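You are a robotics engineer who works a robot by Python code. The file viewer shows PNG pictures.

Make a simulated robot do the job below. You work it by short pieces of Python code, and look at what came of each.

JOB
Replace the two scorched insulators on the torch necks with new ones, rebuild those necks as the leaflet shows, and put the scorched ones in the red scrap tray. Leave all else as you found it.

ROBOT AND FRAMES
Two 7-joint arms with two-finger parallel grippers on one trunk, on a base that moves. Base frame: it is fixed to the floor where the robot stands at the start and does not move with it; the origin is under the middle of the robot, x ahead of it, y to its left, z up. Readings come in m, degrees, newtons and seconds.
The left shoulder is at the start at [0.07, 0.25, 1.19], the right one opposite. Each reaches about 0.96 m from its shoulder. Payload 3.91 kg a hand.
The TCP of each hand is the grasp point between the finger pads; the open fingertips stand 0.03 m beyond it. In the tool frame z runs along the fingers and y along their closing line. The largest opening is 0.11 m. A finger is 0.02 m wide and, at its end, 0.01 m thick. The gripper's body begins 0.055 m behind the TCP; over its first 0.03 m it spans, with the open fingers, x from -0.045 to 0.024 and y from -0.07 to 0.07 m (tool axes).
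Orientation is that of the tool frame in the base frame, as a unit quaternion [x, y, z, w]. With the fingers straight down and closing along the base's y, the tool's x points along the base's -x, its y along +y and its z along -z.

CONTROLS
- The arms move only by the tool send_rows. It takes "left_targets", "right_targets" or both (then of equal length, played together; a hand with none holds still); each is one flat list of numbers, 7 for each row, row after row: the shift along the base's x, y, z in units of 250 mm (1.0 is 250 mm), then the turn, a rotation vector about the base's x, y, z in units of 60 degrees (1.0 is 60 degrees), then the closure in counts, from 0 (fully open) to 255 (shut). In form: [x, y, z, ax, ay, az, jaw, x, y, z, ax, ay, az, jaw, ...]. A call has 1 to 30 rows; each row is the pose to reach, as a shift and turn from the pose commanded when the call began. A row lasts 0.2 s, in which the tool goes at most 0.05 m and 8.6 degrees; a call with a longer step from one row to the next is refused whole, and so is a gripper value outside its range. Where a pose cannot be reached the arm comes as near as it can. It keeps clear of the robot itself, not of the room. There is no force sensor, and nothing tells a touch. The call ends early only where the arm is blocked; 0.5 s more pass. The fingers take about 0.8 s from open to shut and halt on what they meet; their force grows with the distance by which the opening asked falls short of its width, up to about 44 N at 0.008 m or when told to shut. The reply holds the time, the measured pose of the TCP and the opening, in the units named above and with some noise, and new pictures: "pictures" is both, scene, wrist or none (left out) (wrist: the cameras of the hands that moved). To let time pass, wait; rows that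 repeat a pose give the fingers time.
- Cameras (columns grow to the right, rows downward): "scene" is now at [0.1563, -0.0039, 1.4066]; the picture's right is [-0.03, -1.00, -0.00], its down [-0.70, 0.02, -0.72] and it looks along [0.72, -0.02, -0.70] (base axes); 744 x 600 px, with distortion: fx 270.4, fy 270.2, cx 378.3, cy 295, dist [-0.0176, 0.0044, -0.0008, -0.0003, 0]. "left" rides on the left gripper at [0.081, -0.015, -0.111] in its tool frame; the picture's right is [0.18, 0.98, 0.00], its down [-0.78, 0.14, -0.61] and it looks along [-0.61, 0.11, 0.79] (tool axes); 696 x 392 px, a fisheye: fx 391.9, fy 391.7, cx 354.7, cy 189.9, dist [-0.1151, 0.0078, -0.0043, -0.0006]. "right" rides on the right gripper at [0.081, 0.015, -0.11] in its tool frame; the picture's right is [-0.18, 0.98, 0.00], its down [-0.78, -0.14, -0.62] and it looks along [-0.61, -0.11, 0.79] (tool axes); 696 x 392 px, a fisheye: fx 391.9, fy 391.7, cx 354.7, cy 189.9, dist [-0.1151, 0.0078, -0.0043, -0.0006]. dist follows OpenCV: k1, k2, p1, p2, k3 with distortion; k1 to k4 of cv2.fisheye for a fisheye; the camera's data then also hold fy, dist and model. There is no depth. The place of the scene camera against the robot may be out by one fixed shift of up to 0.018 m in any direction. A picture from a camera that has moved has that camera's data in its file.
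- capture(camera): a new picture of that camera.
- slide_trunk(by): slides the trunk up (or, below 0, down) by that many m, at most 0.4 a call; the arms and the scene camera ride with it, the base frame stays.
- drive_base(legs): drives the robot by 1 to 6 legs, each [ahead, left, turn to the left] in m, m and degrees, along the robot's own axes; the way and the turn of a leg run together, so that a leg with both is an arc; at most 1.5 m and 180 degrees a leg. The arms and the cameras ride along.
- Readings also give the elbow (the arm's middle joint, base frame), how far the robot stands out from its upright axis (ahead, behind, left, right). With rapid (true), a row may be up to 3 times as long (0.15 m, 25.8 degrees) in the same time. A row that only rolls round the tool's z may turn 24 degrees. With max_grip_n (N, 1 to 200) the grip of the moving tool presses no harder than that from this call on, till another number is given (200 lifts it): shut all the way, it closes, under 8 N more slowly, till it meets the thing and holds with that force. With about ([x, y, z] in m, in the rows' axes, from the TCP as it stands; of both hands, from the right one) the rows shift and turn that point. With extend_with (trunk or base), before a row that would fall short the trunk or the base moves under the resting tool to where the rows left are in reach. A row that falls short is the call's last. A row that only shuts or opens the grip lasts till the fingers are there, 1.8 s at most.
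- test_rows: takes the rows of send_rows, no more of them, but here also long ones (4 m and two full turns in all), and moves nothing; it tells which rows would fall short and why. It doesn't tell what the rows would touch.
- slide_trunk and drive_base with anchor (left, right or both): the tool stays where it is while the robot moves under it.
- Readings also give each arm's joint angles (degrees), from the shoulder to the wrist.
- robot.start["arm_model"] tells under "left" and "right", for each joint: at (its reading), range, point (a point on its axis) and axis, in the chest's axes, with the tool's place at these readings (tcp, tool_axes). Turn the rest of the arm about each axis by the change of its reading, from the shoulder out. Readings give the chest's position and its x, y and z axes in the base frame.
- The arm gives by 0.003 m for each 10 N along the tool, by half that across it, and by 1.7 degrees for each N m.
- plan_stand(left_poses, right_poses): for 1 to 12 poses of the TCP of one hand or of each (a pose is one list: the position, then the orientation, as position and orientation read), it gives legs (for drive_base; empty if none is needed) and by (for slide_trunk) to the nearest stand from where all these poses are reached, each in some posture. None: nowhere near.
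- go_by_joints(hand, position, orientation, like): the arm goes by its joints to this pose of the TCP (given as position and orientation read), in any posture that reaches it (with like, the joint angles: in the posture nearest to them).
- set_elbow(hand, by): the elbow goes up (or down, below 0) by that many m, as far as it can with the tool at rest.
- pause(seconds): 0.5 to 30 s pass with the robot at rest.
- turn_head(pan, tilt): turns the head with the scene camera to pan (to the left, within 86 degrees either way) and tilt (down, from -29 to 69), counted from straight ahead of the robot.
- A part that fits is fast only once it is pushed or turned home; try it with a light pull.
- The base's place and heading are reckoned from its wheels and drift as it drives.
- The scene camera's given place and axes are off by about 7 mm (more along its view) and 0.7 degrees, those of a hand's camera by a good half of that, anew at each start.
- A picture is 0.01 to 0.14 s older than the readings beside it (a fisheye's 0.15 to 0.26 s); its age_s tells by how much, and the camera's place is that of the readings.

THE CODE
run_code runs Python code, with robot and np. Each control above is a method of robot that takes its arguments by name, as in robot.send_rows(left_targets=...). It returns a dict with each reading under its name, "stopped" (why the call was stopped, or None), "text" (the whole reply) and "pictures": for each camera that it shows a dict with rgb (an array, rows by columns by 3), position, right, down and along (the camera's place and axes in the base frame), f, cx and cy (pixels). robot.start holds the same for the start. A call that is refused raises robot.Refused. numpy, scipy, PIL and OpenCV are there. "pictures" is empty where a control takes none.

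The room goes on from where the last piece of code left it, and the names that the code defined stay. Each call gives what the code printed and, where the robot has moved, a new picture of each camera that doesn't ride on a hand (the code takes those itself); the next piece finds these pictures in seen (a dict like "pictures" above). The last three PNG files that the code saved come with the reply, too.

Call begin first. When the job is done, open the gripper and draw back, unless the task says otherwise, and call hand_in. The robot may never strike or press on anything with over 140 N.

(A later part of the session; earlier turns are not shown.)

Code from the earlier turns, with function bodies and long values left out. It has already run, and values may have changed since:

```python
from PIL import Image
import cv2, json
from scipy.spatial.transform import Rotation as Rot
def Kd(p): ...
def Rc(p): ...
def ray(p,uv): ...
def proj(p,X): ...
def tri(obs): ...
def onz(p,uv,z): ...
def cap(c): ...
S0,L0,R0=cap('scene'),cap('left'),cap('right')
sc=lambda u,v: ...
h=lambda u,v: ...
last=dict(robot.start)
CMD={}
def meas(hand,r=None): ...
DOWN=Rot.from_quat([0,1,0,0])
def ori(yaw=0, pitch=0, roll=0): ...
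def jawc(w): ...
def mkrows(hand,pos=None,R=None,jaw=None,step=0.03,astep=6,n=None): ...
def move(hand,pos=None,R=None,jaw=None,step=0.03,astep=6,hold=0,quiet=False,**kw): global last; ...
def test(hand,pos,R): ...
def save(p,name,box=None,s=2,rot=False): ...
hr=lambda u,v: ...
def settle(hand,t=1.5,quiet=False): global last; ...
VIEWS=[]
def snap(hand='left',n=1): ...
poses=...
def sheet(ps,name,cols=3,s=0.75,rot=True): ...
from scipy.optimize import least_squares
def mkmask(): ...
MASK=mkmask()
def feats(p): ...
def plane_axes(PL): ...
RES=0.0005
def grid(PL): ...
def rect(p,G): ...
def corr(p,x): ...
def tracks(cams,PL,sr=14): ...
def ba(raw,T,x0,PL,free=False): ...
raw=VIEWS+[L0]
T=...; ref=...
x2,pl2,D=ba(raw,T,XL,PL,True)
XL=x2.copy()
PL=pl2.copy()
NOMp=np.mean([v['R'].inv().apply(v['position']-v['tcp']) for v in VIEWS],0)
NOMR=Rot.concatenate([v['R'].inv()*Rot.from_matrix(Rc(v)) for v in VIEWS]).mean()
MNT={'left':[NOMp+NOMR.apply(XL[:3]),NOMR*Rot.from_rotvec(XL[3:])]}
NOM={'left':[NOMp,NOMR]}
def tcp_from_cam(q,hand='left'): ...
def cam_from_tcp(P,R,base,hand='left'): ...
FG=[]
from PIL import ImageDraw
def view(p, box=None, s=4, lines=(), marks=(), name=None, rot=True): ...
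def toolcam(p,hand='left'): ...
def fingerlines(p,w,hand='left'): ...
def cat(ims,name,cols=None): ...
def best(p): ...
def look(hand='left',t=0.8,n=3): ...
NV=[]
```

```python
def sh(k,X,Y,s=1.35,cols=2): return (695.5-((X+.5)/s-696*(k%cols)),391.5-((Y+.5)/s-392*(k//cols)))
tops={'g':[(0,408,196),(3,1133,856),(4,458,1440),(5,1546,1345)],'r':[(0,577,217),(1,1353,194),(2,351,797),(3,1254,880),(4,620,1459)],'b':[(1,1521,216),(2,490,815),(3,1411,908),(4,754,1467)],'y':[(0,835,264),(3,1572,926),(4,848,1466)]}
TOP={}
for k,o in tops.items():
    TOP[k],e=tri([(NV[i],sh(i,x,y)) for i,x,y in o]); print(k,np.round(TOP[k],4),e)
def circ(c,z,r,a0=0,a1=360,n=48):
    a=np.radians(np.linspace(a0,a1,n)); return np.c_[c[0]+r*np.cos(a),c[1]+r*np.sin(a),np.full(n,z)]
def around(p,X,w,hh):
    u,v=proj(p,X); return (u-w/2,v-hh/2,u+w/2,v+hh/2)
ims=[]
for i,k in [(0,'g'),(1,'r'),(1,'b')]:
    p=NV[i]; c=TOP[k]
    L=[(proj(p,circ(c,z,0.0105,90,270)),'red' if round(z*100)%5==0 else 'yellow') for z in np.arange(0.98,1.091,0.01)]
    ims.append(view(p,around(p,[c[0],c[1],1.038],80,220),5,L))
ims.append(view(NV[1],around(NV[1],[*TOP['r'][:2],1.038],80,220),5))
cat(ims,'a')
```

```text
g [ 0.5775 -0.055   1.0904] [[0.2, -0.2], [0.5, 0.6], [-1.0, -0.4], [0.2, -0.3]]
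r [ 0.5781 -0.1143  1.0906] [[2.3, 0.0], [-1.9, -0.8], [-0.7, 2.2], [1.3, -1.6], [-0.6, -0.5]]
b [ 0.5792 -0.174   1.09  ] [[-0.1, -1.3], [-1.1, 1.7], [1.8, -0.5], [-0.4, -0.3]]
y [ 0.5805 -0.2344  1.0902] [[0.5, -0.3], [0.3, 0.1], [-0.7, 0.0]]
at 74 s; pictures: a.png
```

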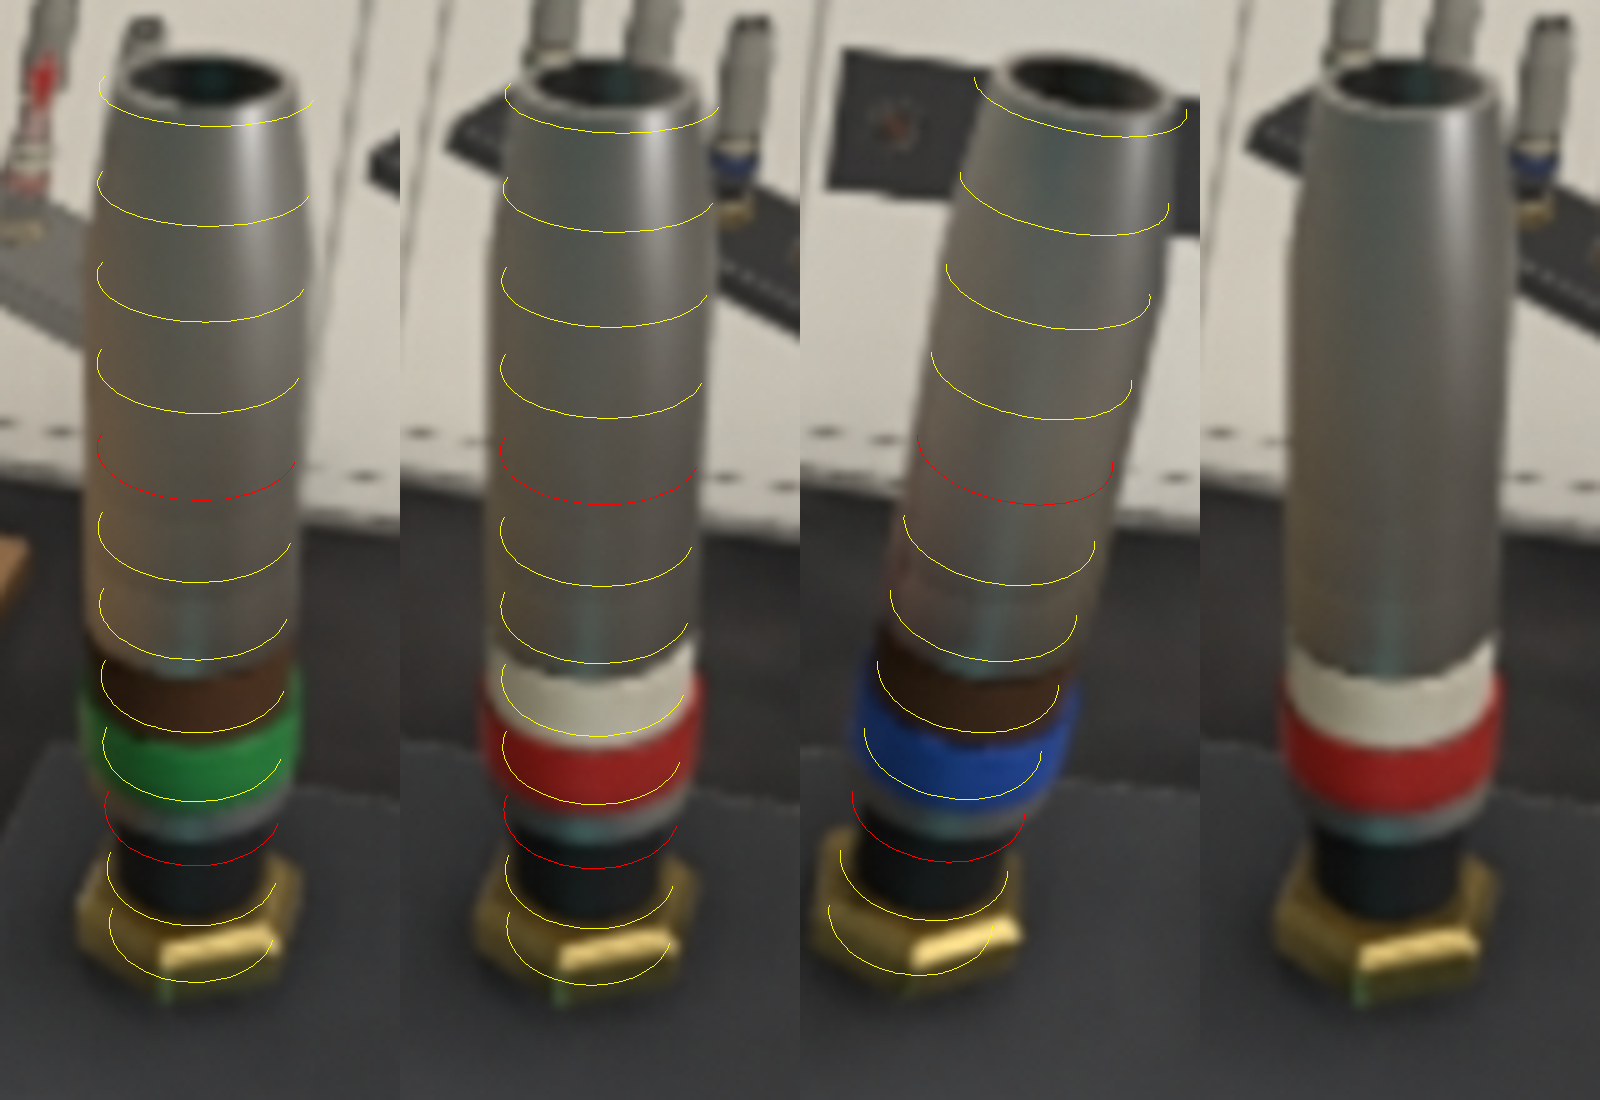

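```python
import warnings; warnings.filterwarnings('ignore')
CAMS=[corr(p,XL+D[i]) for i,p in enumerate(raw)]
GL=grid(PL)
Rs=[rect(p,GL) for p in CAMS]
num=0;den=0
for g,m,uv in Rs:
    J=np.abs(np.gradient(uv[...,0],axis=1)*np.gradient(uv[...,1],axis=0)-np.gradient(uv[...,0],axis=0)*np.gradient(uv[...,1],axis=1))
    wgt=np.clip(cv2.distanceTransform(m.astype(np.uint8),cv2.DIST_L2,3)/30,0,1)*J**2
    bg=cv2.GaussianBlur(cv2.dilate(np.where(m,g,0).astype(np.float32),np.ones((61,61))),(0,0),15)+1e-3
    num=num+wgt*g/bg; den=den+wgt
REF=(num/np.maximum(den,1e-9)).astype(np.float32); REFM=den>1e-6
CS=cv2.goodFeaturesToTrack(cv2.GaussianBlur(REF,(0,0),2),300,0.01,16,blockSize=15,mask=cv2.erode(REFM.astype(np.uint8),np.ones((45,45)))).reshape(-1,2).astype(int)
print(len(CS))
def leafobs(p,w=18,sr=8):
    global MASK
    uv=proj(p,GL.reshape(-1,3)).reshape(*GL.shape[:2],2).astype(np.float32)
    g=cv2.remap(cv2.cvtColor(p['rgb'],cv2.COLOR_RGB2GRAY).astype(np.float32),uv[...,0],uv[...,1],cv2.INTER_CUBIC)
    m=cv2.remap(MASKB,uv[...,0],uv[...,1],cv2.INTER_NEAREST)>0
    O=[];W=w+sr
    for cx,cy in CS:
        if cx<W or cy<W or cx>=GL.shape[1]-W-1 or cy>=GL.shape[0]-W-1 or not m[cy-w-2:cy+w+3,cx-w-2:cx+w+3].all(): continue
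        c=cv2.matchTemplate(g[cy-W:cy+W+1,cx-W:cx+W+1],REF[cy-w:cy+w+1,cx-w:cx+w+1],cv2.TM_CCOEFF_NORMED)
        y,x=np.unravel_index(c.argmax(),c.shape)
        if c.max()<0.92 or min(x,y)==0 or max(x,y)==2*sr: continue
        dx=.5*(c[y,x-1]-c[y,x+1])/(c[y,x-1]-2*c[y,x]+c[y,x+1]); dy=.5*(c[y-1,x]-c[y+1,x])/(c[y-1,x]-2*c[y,x]+c[y+1,x])
        O.append((GL[cy,cx],proj(p,GL[cy,cx]+(GL[0,1]-GL[0,0])*(x+dx-sr)+(GL[1,0]-GL[0,0])*(y+dy-sr))))
    return O
MASKB=np.full((392,696),255,np.uint8); yy,xx=np.mgrid[:392,:696]; MASKB[np.hypot(xx-354.7,yy-189.9)>335]=0
def shifted(p,x):
    q=cam_from_tcp(p['tcp']+x[:3],Rot.from_rotvec(x[3:6])*p['R'],p,p['hand']); q['tcp']=p['tcp']+x[:3]; q['R']=Rot.from_rotvec(x[3:6])*p['R']; return q
def locate(p,quiet=False):
    O=leafobs(p)
    if len(O)<3:
        if not quiet: print('  leaflet: few points',len(O))
        return p
    X=np.array([o[0] for o in O]);U=np.array([o[1] for o in O]); sg=np.array([.0004]*3+[np.radians(.05)]*3)
    def res(x):
        r=((proj(shifted(p,x),X)-U)/0.2).ravel(); r=np.sign(r)*np.sqrt(2*np.log1p(r*r/2)); return np.r_[r,x/sg]
    f=least_squares(res,np.zeros(6),x_scale=sg); q=shifted(p,f.x)
    if not quiet: print('  leaflet pts',len(O),'shift',np.round(f.x[:3]*1000,2),np.round(np.degrees(f.x[3:]),2),'med res',np.round(np.median(np.abs(proj(q,X)-U)),2))
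    return q
NV2=[locate(p) for p in NV]
for k,o in tops.items():
    TOP[k],e=tri([(NV2[i],sh(i,x,y)) for i,x,y in o]); print(k,np.round(TOP[k],4),e)
```

```text
192
  leaflet pts 17 shift [0.43 0.79 0.34] [-0.03 -0.03  0.05] med res 0.1
  leaflet pts 29 shift [ 1.2   0.44 -0.03] [-0.01 -0.02 -0.  ] med res 0.09
  leaflet pts 23 shift [ 0.92  0.17 -0.16] [-0.03 -0.03 -0.01] med res 0.09
  leaflet pts 37 shift [-0.27  1.16 -0.27] [-0.02  0.04  0.03] med res 0.07
  leaflet pts 42 shift [-0.29 -0.18 -0.32] [-0.04  0.03  0.03] med res 0.08
  leaflet pts 75 shift [ 0.29 -1.41 -0.99] [ 0.03  0.04 -0.04] med res 0.06
g [ 0.5767 -0.0548  1.0911] [[-0.4, -0.5], [0.3, 0.6], [0.2, -0.3], [-0.1, 0.1]]
r [ 0.5776 -0.114   1.0913] [[0.9, -0.2], [-1.5, -0.5], [0.5, 1.5], [0.3, -1.2], [-0.2, 0.0]]
b [ 0.5785 -0.1734  1.0909] [[-0.4, -0.8], [-0.0, 0.9], [0.7, -0.3], [-0.3, 0.0]]
y [ 0.5796 -0.2328  1.0913] [[-0.0, -0.2], [0.3, 0.2], [-0.2, 0.0]]
at 74 s; pictures: none, as the robot has not moved
```

```python
from scipy.ndimage import map_coordinates
def lab(p):
    if '_lab' not in p or p['_id']!=id(p['rgb']):
        p['_lab']=cv2.cvtColor(p['rgb'].astype(np.float32)/255,cv2.COLOR_RGB2Lab); p['_id']=id(p['rgb'])
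    return p['_lab']
def arc(p,c,z,r,a0=-70,a1=70,n=15):
    # angles counted from the direction that faces the camera
    a=np.degrees(np.arctan2(*(p['position'][:2]-c[:2])[::-1])); return circ(c,z,r,a+a0,a+a1,n)
def sil(p,c,z0,z1,r,side,n=8,r1=None):
    d=p['position'][:2]-c[:2]; a=np.arctan2(d[1],d[0])+side*np.arccos(r/np.linalg.norm(d))
    rr=np.linspace(r,r if r1 is None else r1,n)
    return np.c_[c[0]+rr*np.cos(a),c[1]+rr*np.sin(a),np.linspace(z0,z1,n)]
def findedges(p,curves,sr=2.5,thr=2.0):
    I=lab(p); out=[]; t=np.arange(-sr-.75,sr+.76,0.25)
    for X in curves:
        uv=proj(p,X); tg=np.gradient(uv,axis=0); tg/=np.linalg.norm(tg,axis=1)[:,None]+1e-12; nr=np.c_[-tg[:,1],tg[:,0]]
        prof=0
        for k in (-1,0,1):
            Q=uv[:,None]+nr[:,None]*t[None,:,None]+tg[:,None]*k*0.8
            prof=prof+np.stack([map_coordinates(I[...,c],[Q[...,1],Q[...,0]],order=1,mode='nearest') for c in range(3)],-1)/3
        g=np.linalg.norm((prof[:,6:]-prof[:,:-6])*[1,.7,.7],axis=2)/1.5; tt=t[3:-3]
        j=g.argmax(1); pk=g.max(1); w=np.clip(g-0.7*pk[:,None],0,None)*(np.abs(tt[None]-tt[j][:,None])<1.6)
        s=(w*tt).sum(1)/(w.sum(1)+1e-9)
        ok=(pk>thr)&(j>0)&(j<len(tt)-1)&(uv[:,0]>4)&(uv[:,0]<692)&(uv[:,1]>4)&(uv[:,1]<388)
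        out.append((uv+nr*s[:,None],nr,ok*np.clip(pk/8,0.3,1)))
    return out
def edgefit(views,model,x0,sig,srs=(3.5,2.5,1.75),quiet=False,thr=2.0):
    x0=np.array(x0,float); x=x0.copy(); sig=np.array(sig,float)
    for sr in srs:
        E=[findedges(p,model(p,x,i),sr,thr) for i,p in enumerate(views)]
        def res(x,raw=False):
            r=np.concatenate([((proj(p,X)-e)*nr).sum(1)*w for i,(p,Ep) in enumerate(zip(views,E)) for X,(e,nr,w) in zip(model(p,x,i),Ep)])
            if raw: return r
            r=r/0.5; return np.r_[np.sign(r)*np.sqrt(np.log1p(r*r)),(x-x0)/sig*0.7]
        f=least_squares(res,x,x_scale=np.minimum(sig,0.001)); x=f.x
    r=res(x,True); r=r[r!=0]
    if not quiet: print('  fit',np.round(x*1000,2).tolist(),'n',len(r),'med',np.round(np.median(np.abs(r)),2))
    return x
def drawfit(p,curves,s=5,pad=25,extra=()):
    L=[(proj(p,X),'red') for X in curves]+[(proj(p,X),'cyan') for X in extra]; A=np.vstack([l[0] for l in L]); 
    return view(p,(*(A.min(0)-pad),*(A.max(0)+pad)),s,L)
vis={'g':[0,1,4,5,2,3],'r':[0,1,2,3,4],'b':[1,2,3,4],'y':[0,1,2,3]}
AX={}
ims=[]
for k in 'grby':
    vs=[NV2[i] for i in vis[k]]
    def model(p,x,i):
        c=x[:2]; ct=c+x[2:4]; C=[]
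        if not(k=='g' and vis[k][i] in (1,2)) and not (k=='y' and vis[k][i] in (1,2)):
            C+=[arc(p,ct,x[4],x[5],-180,180,25)]
            C+=[sil(p,c+x[2:4]*.5,1.035,1.07,x[6],s) for s in (1,-1)]
        C+=[arc(p,c,x[7],x[8],-65,65)]+[sil(p,c,x[7],x[7]+.008,x[8],s,4) for s in (1,-1)]
        return C
    x=edgefit(vs,model,[*TOP[k][:2],0,0,1.091,0.0075,0.012,1.012,0.013],[.002,.002,.0005,.0005,.002,.001,.001,.003,.001])
    AX[k]=x[:2].copy()
    if k in 'gb': ims+=[drawfit(p,model(p,x,i),3,12) for i,p in enumerate(vs)]
cat(ims,'a',5)
```

```text
fit [576.61, -54.45, 0.01, 0.09, 1091.59, 7.12, 11.54, 1012.12, 12.74] n 272 med 0.17
  fit [577.2, -114.11, 0.1, 0.09, 1091.76, 7.1, 11.46, 1011.56, 12.13] n 288 med 0.21
  fit [578.43, -173.86, -0.12, 0.24, 1091.72, 7.15, 11.5, 1011.77, 12.6] n 222 med 0.21
  fit [578.83, -233.32, 0.65, 0.04, 1091.34, 7.08, 11.45, 1011.93, 12.53] n 158 med 0.22
at 74 s; pictures: a.png
```

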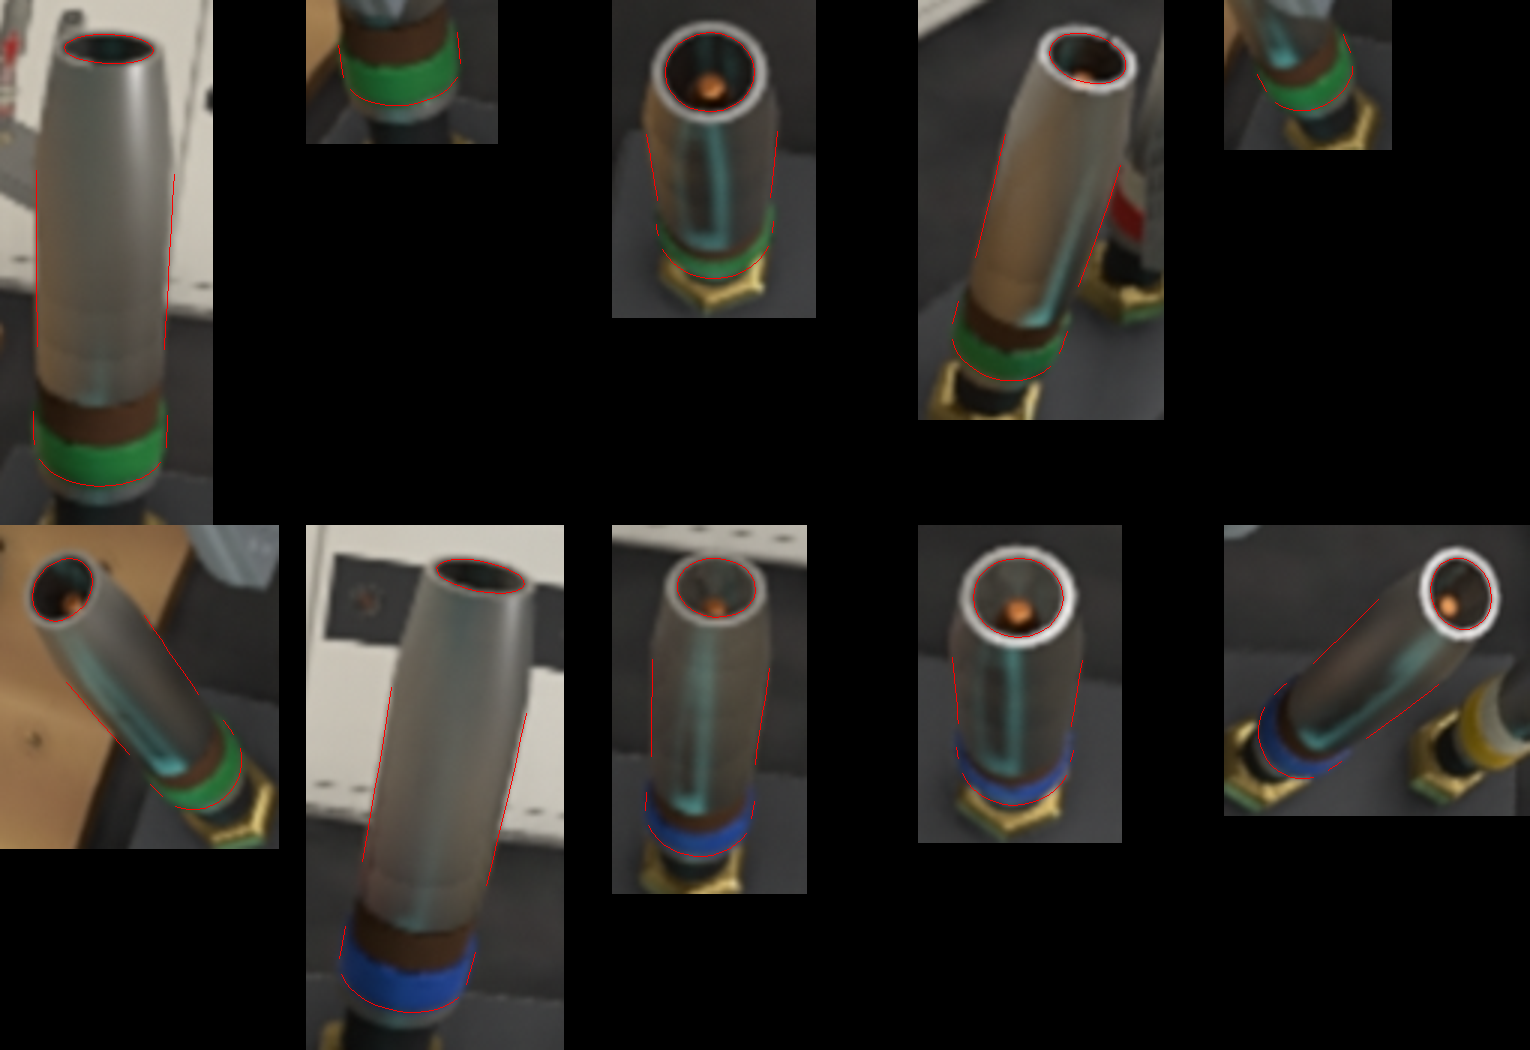

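```python
AX['r']=np.array([0.57735,-0.1141]); AX['b']=np.array([0.5783,-0.1738]); AX['y']=np.array([0.5792,-0.2333])
BV=[]
for P,R in [([0.57,0.08,1.12],ori(0,0)),([0.53,0.10,1.08],ori(0,15)),([0.53,0.20,1.08],ori(-10,15)),([0.58,0.22,1.12],ori(-15,0)),([0.58,0.14,1.07],ori(-45,20))]:
    r=move('left',P,R)
    if r['stopped']: break
    BV.append(locate(look()))
def topdown(p,z,x0=0.49,x1=0.69,y0=-0.01,y1=0.37,res=0.00025):
    Y,X=np.meshgrid(np.arange(y1,y0,-res),np.arange(x1,x0,-res)); G=np.stack([X,Y,np.full_like(X,z)],-1)
    uv=proj(p,G.reshape(-1,3)).reshape(*G.shape[:2],2).astype(np.float32)
    return cv2.remap(p['rgb'],uv[...,0],uv[...,1],cv2.INTER_CUBIC)
sheet(BV,'a',2,1.35)
Image.fromarray(np.vstack([topdown(BV[0],0.968),topdown(BV[3],0.968)])).save('b.png')
```

```text
left t 76.4 pos [0.5703 0.0806 1.1173] err mm [ 0.3  0.6 -2.7] rot err [0. 0. 0.] open 0.1102
  leaflet pts 33 shift [-0.17 -0.32  0.09] [-0.06  0.01  0.01] med res 0.04
left t 78.3 pos [0.5302 0.0991 1.0793] err mm [ 0.2 -0.9 -0.7] rot err [-0.11 -0.17 -0.01] open 0.1102
  leaflet pts 37 shift [ 0.29  0.13 -0.07] [-0.02  0.02  0.03] med res 0.06
left t 80.4 pos [0.53   0.2006 1.0791] err mm [ 0.   0.6 -0.9] rot err [-0.11  0.02  0.27] open 0.1102
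  leaflet pts 27 shift [ 0.3  -0.68  0.04] [-0.03  0.04  0.01] med res 0.08
left t 83.0 pos [0.5811 0.2188 1.1195] err mm [ 1.1 -1.2 -0.5] rot err [-0.1   0.13 -0.06] open 0.1102
  leaflet pts 23 shift [ 0.38 -0.6   0.45] [-0.06 -0.01  0.02] med res 0.08
left t 85.3 pos [0.5801 0.1394 1.0681] err mm [ 0.1 -0.6 -1.9] rot err [-0.1  -0.03  0.09] open 0.1102
  leaflet pts 26 shift [ 0.47 -0.02  0.23] [-0.05 -0.02  0.06] med res 0.06
at 86 s; pictures: scene, a.png, b.png
```

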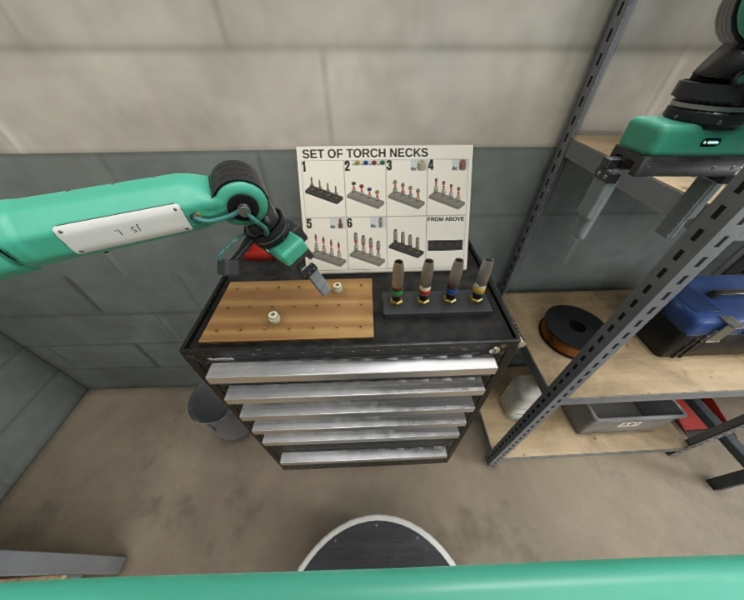

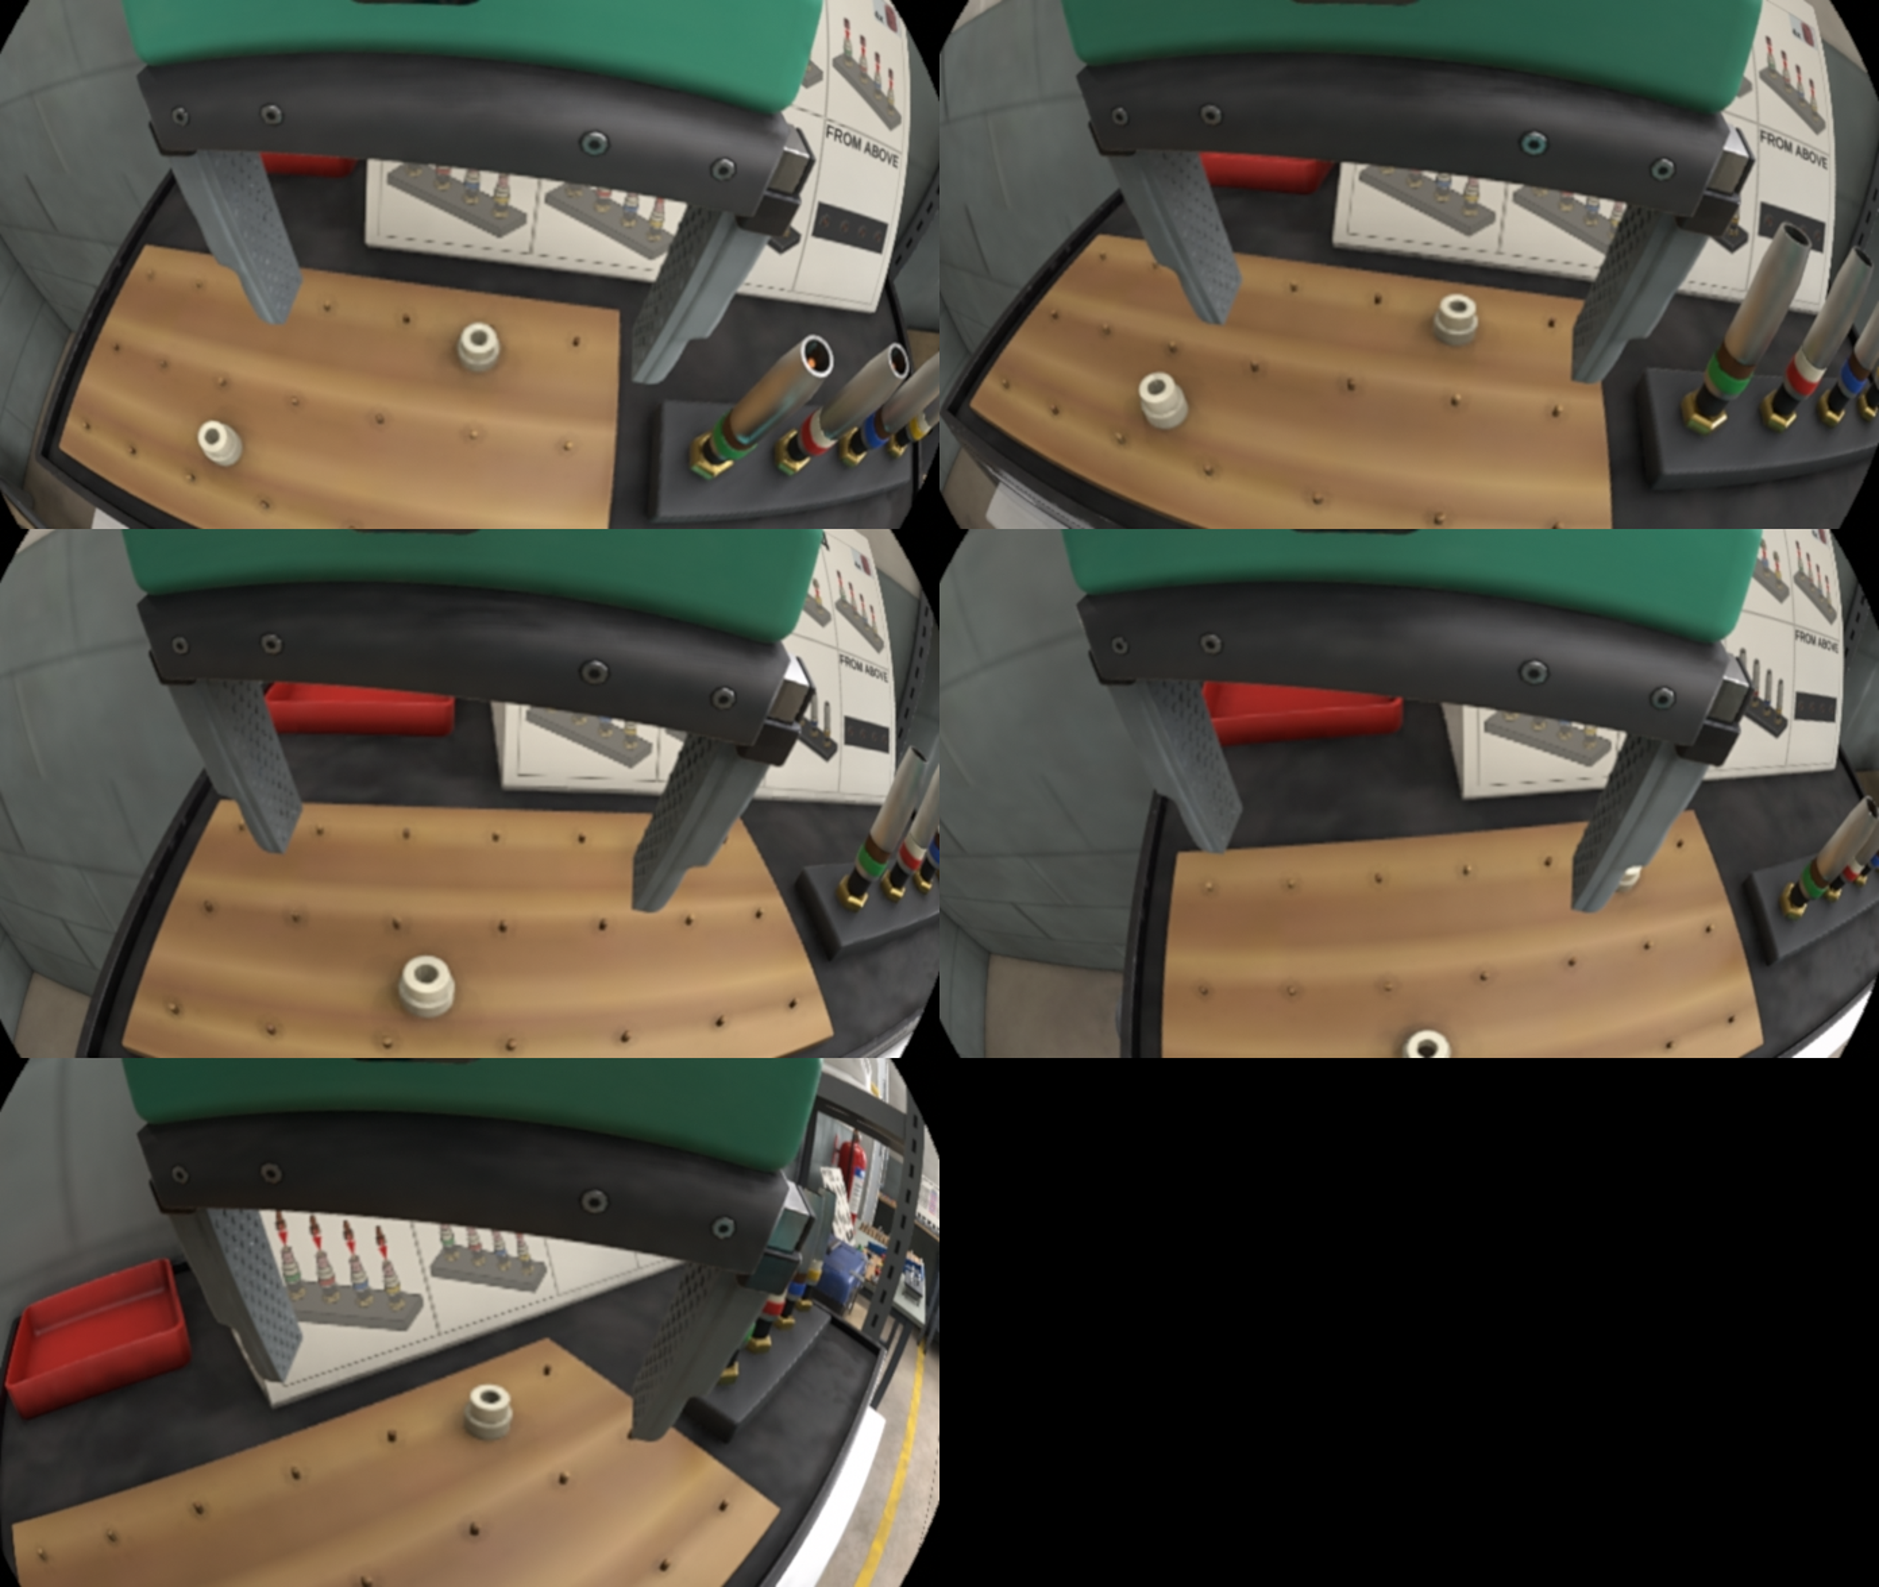

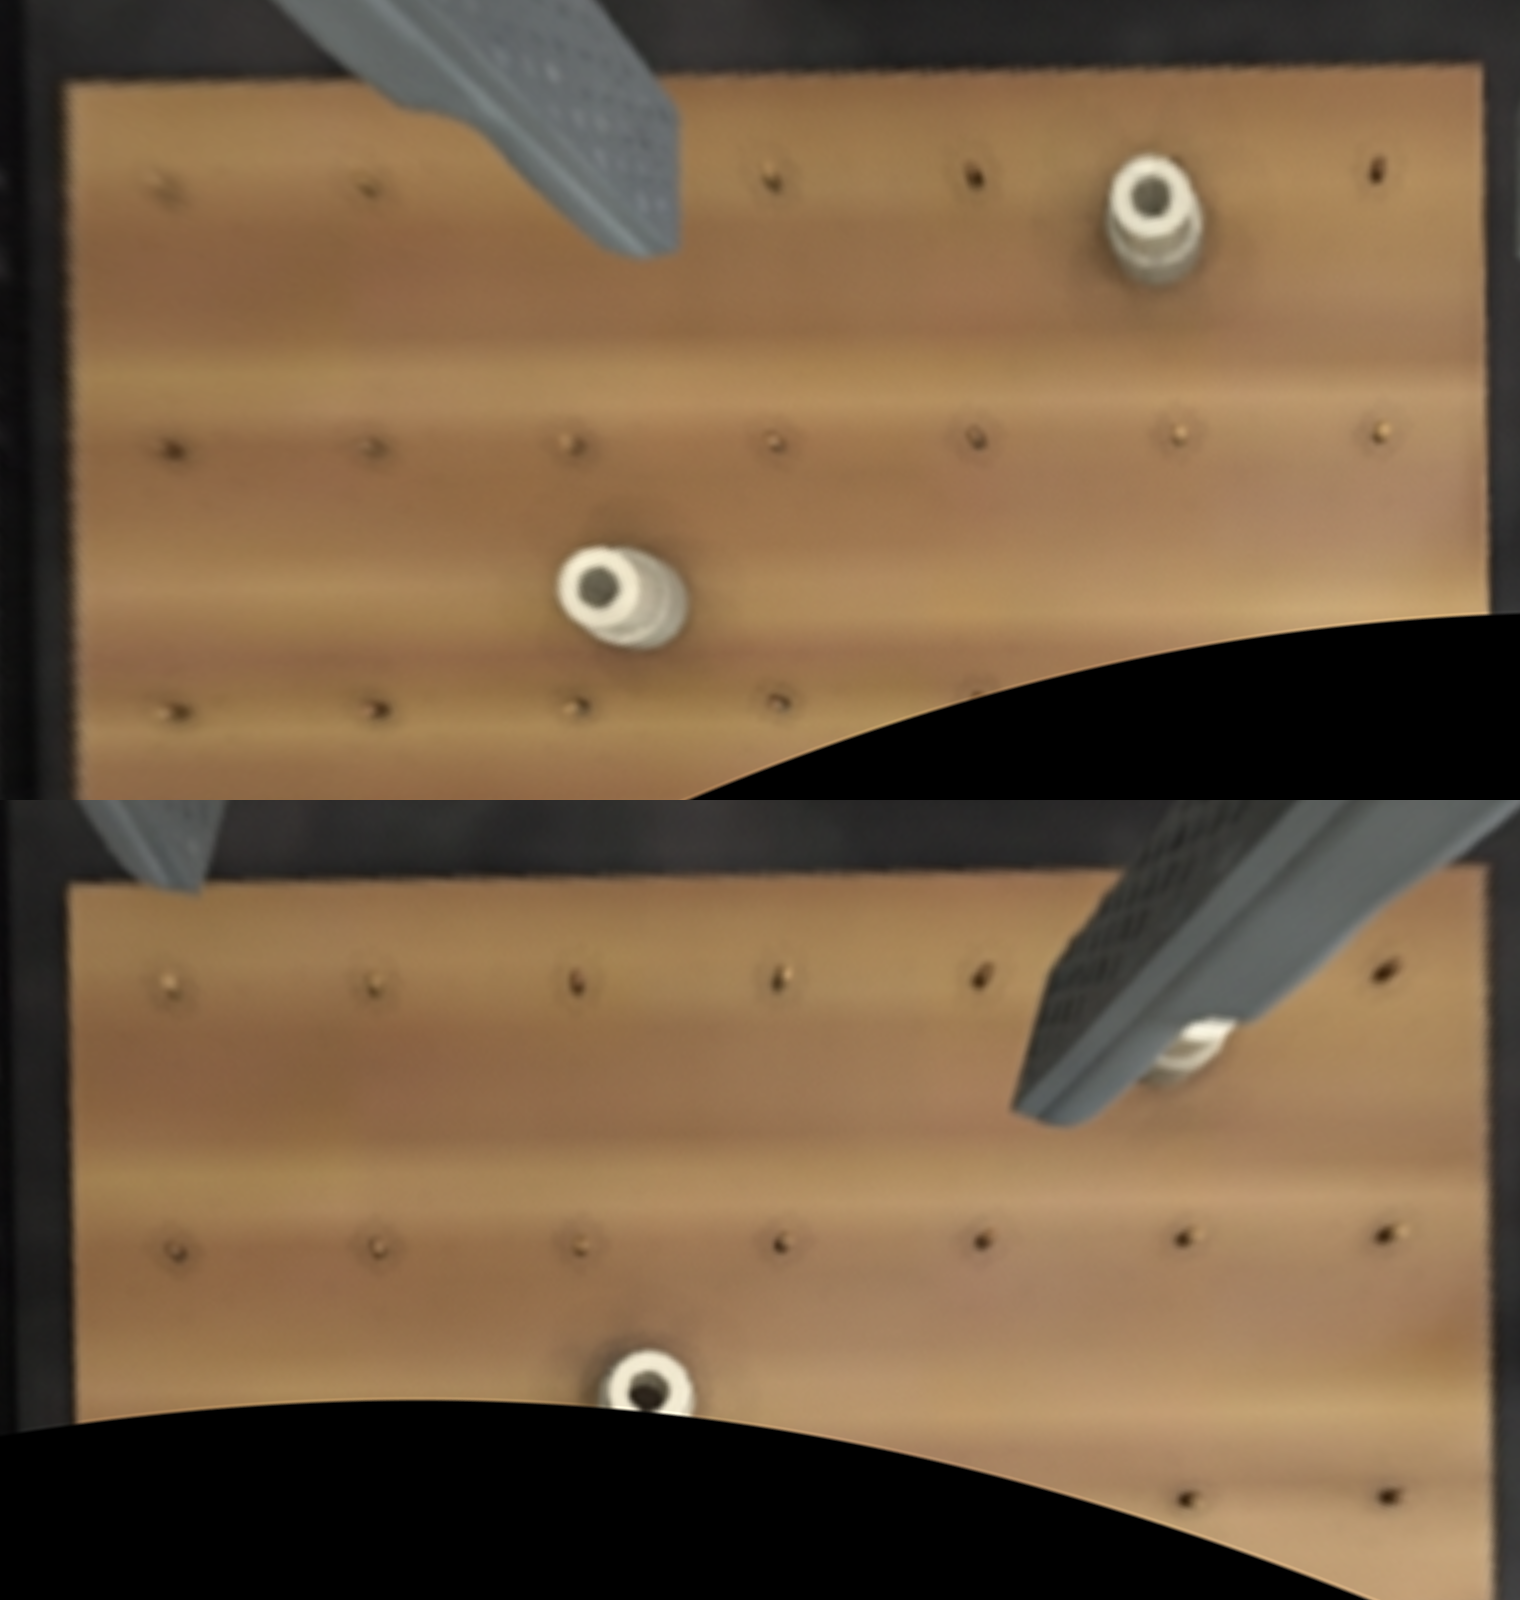

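```python
td=lambda u,v:np.array([0.69-v*0.00025,0.37-u*0.00025])
allv=BV+[NV2[4],NV2[0],NV2[5]]
# board: far edge, right edge, left edge, z
def bmodel(p,x,i):
    fr=np.r_[x[0],x[1],x[2]]; a=x[3]; ex=np.array([-np.cos(a),-np.sin(a),0]); ey=np.array([-np.sin(a),np.cos(a),0])
    return [fr+np.linspace(0.004,0.35,60)[:,None]*ey, fr+np.linspace(0.004,0.17,40)[:,None]*ex, fr+x[4]*ey+np.linspace(0.004,0.17,30)[:,None]*ex]
xb=edgefit(allv,bmodel,[*td(1483,64),0.969,0.014,0.354],[.003,.003,.005,.02,.003],srs=(5,3,2),thr=4)
ZB=xb[2]
i1,e=tri([(BV[0],sh(0,478,338)),(BV[1],sh(1,1458,306)),(BV[4],sh(4,491,1397))]);print(i1,e)
i2,e=tri([(BV[0],sh(0,212,437)),(BV[1],sh(1,1157,387)),(BV[2],sh(2,426,972))]);print(i2,e)
def imodel(p,x,i):
    c=x[:2]
    return [arc(p,c,x[2],x[3],-180,180,25),arc(p,c,x[2],x[4],-180,180,31),arc(p,c,x[5],x[6],-80,80),arc(p,c,x[7],x[6],-70,70)]
ims=[];NEW=[]
for c,vs in [(i1,[BV[0],BV[1],BV[4],NV2[0],NV2[5],NV2[4]]),(i2,[BV[0],BV[1],BV[2],NV2[4]])]:
    x=edgefit(vs,imodel,[c[0],c[1],c[2],0.0048,0.0095,ZB+0.009,0.0115,ZB],[.002,.002,.002,.001,.001,.003,.001,.002]); NEW.append(x)
    ims+=[drawfit(p,imodel(p,x,i),6,10) for i,p in enumerate(vs)]
cat(ims,'a',5)
```

```text
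fit [673.29, -0.23, 969.2, 13.98, 352.83] n 806 med 0.13
[0.62852714 0.08095414 0.98825752] [[-0.2, -0.1], [0.2, 0.0], [0.1, 0.1]]
[0.53912474 0.20878874 0.98733257] [[0.1, 0.8], [0.3, 0.1], [-0.6, -1.0]]
  fit [629.38, 80.85, 987.5, 4.46, 9.24, 978.15, 11.53, 969.68] n 482 med 0.13
  fit [539.1, 209.12, 987.02, 4.63, 9.31, 977.73, 11.67, 970.23] n 330 med 0.12
at 86 s; pictures: a.png
```

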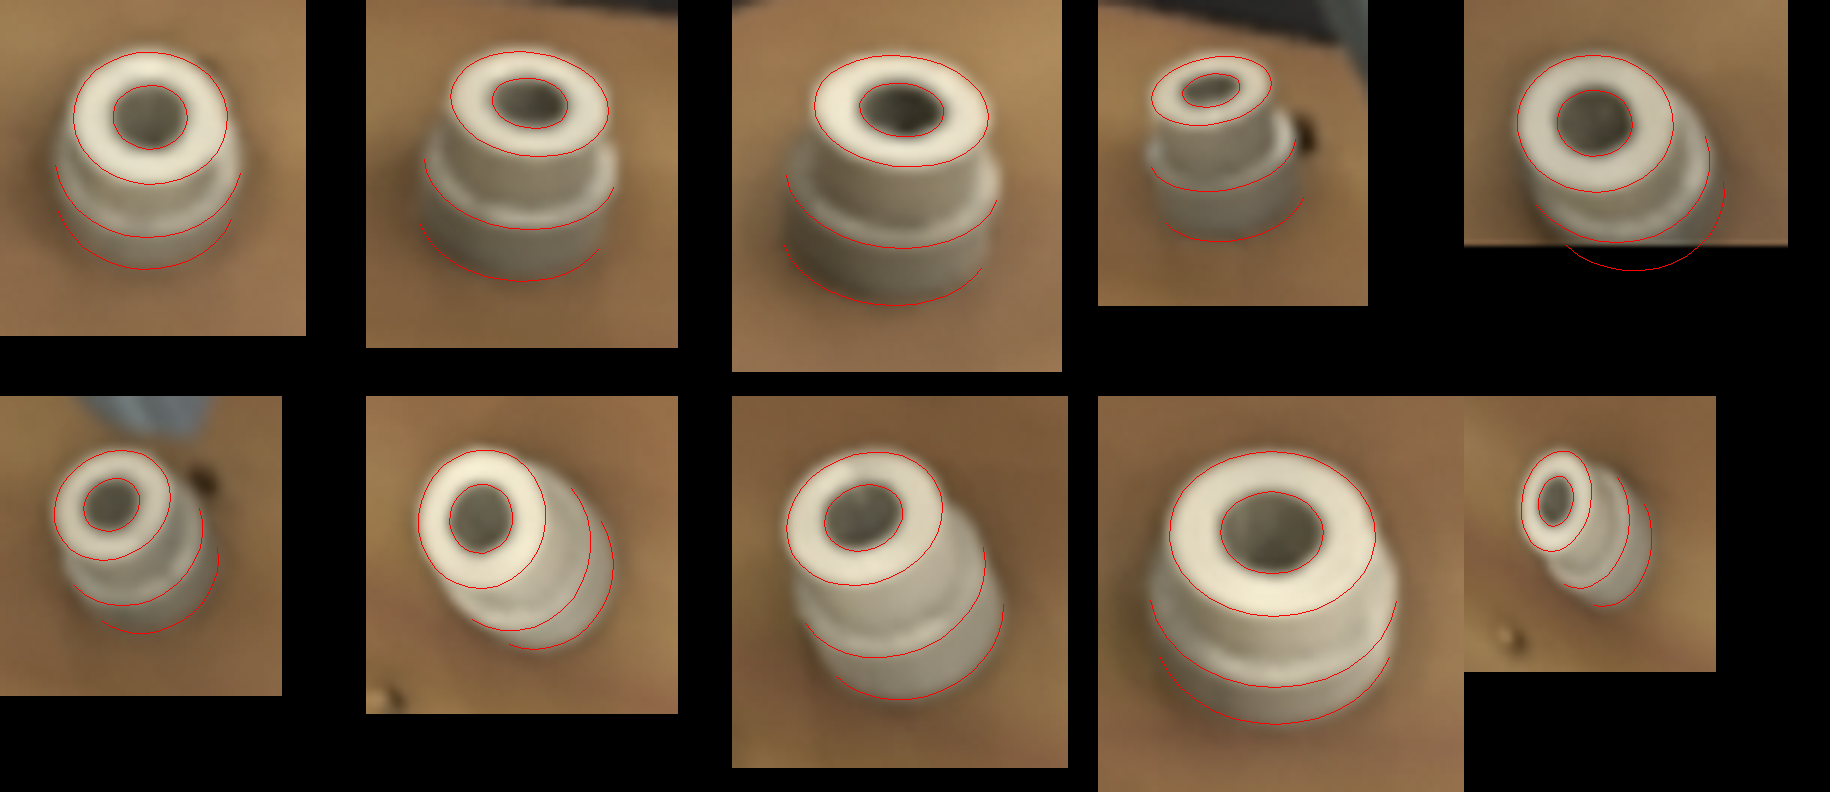

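```python
PG=np.array([0.0265,0.0655,0.0252,0.0504])
def pin(i,j,g=None):
    g=PG if g is None else g
    a=xb[3]; ex=np.array([-np.cos(a),-np.sin(a)]); ey=np.array([-np.sin(a),np.cos(a)])
    return xb[:2]+ex*(g[0]+i*g[1])+ey*(g[2]+j*g[3])
def pinmodel(p,x,k):
    C=[]
    for i in range(3):
        for j in range(7):
            c=pin(i,j,x[:4]); C+=[sil(p,c,ZB+0.001,ZB+0.004,x[4],s,3) for s in (1,-1)]
    return C
PGx=edgefit(BV,pinmodel,[*PG,0.0014],[.002,.001,.002,.001,.0005],srs=(2.5,2,1.5),thr=3); PG=PGx[:4]
ims=[]
for p in [BV[1],BV[2],BV[4]]:
    for i,j in [(0,0),(0,2),(0,3),(1,0),(1,1),(1,2),(1,3),(2,0),(2,1),(2,2)]:
        c=pin(i,j); ims.append(view(p,around(p,[*c,ZB+.003],22,26),8,[(proj(p,circ(c,ZB,0.0045)),'cyan')],[(proj(p,[*c,ZB+0.006]),'red')]))
cat(ims,'a',10)
print([[np.round(pin(i,j),4).tolist() for j in range(7)] for i in range(3)])
```

```text
fit [27.7, 64.68, 26.82, 49.9, 1.81] n 349 med 0.22
[[[0.6452, 0.0262], [0.6445, 0.0761], [0.6438, 0.126], [0.6431, 0.1759], [0.6424, 0.2258], [0.6417, 0.2757], [0.641, 0.3256]], [[0.5805, 0.0253], [0.5799, 0.0752], [0.5792, 0.1251], [0.5785, 0.175], [0.5778, 0.2249], [0.5771, 0.2748], [0.5764, 0.3247]], [[0.5159, 0.0244], [0.5152, 0.0743], [0.5145, 0.1242], [0.5138, 0.1741], [0.5131, 0.224], [0.5124, 0.2739], [0.5117, 0.3238]]]
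at 86 s; pictures: a.png
```

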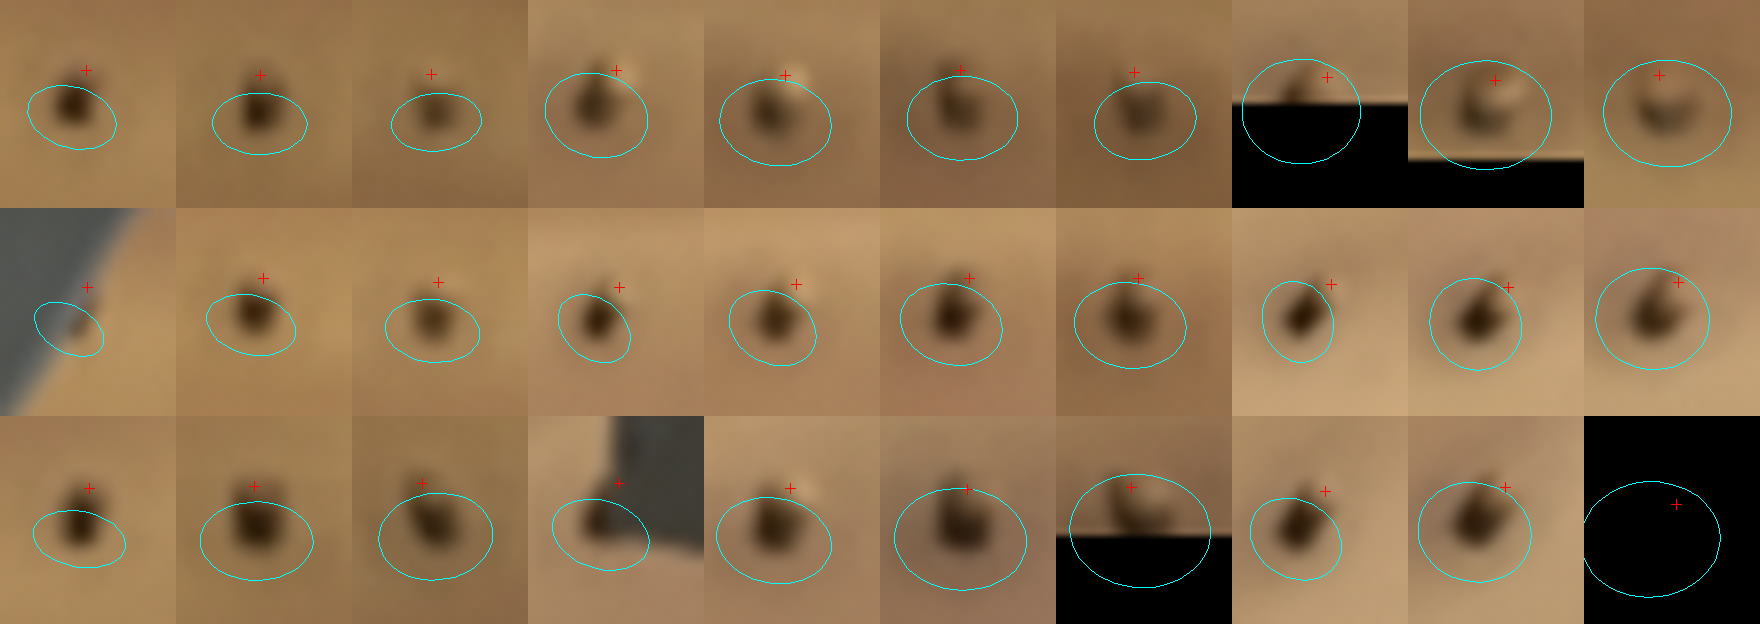

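```python
BIAS=[np.zeros(3),np.zeros(3)]
def go(P,R=DOWN,**kw):
    kw.setdefault('quiet',True)
    r=move('left',np.array(P)+BIAS[0],Rot.from_rotvec(BIAS[1])*R,**kw)
    if r['stopped']: raise RuntimeError('stopped')
    return r
def where(P=None,R=DOWN,t=0.8,n=2):
    p=locate(look('left',t,n),True)
    if P is not None: print('  t',last['time'],'at',np.round(p['tcp'],4),'err',np.round((p['tcp']-P)*1000,2),np.round((p['R']*R.inv()).as_rotvec(degrees=True),2),'open',p['open'])
    return p
def servo(P,R=DOWN,tol=0.0003,it=5,gain=0.8,**kw):
    P=np.array(P,float)
    for i in range(it):
        go(P,R,**kw); p=where(P,R); e=p['tcp']-P; er=(p['R']*R.inv()).as_rotvec()
        if (np.abs(e[:2]).max()<tol and abs(e[2])<0.0007) or i==it-1: break
        BIAS[0]=BIAS[0]-gain*e; BIAS[1]=BIAS[1]-0.5*er
    return p
go([0.58,0.08,1.15])
go([*AX['g'],1.15],jaw=jawc(0.042))
p=servo([*AX['g'],1.135]); print(BIAS,last['left_joint angles'])
p=where([*AX['g'],1.135],t=3)
save(p,'a',rot=True)
```

```text
t 92.1 at [ 0.5759 -0.0542  1.1343] err [-0.71  0.23 -0.73] [0.23 0.01 0.2 ] open 0.0425
  t 93.6 at [ 0.5765 -0.0544  1.1356] err [-0.1   0.01  0.58] [0.24 0.02 0.18] open 0.0425
[array([ 0.00056451, -0.00018749,  0.00058128]), array([-2.01944619e-03, -5.80518042e-05, -1.77450678e-03])] [108.2, 9.4, -93.9, 83.3, -72.3, 91.4, -106.4]
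  t 96.6 at [ 0.5765 -0.0544  1.1356] err [-0.08  0.05  0.59] [0.23 0.02 0.18] open 0.0425
at 97 s; pictures: scene, a.png
```

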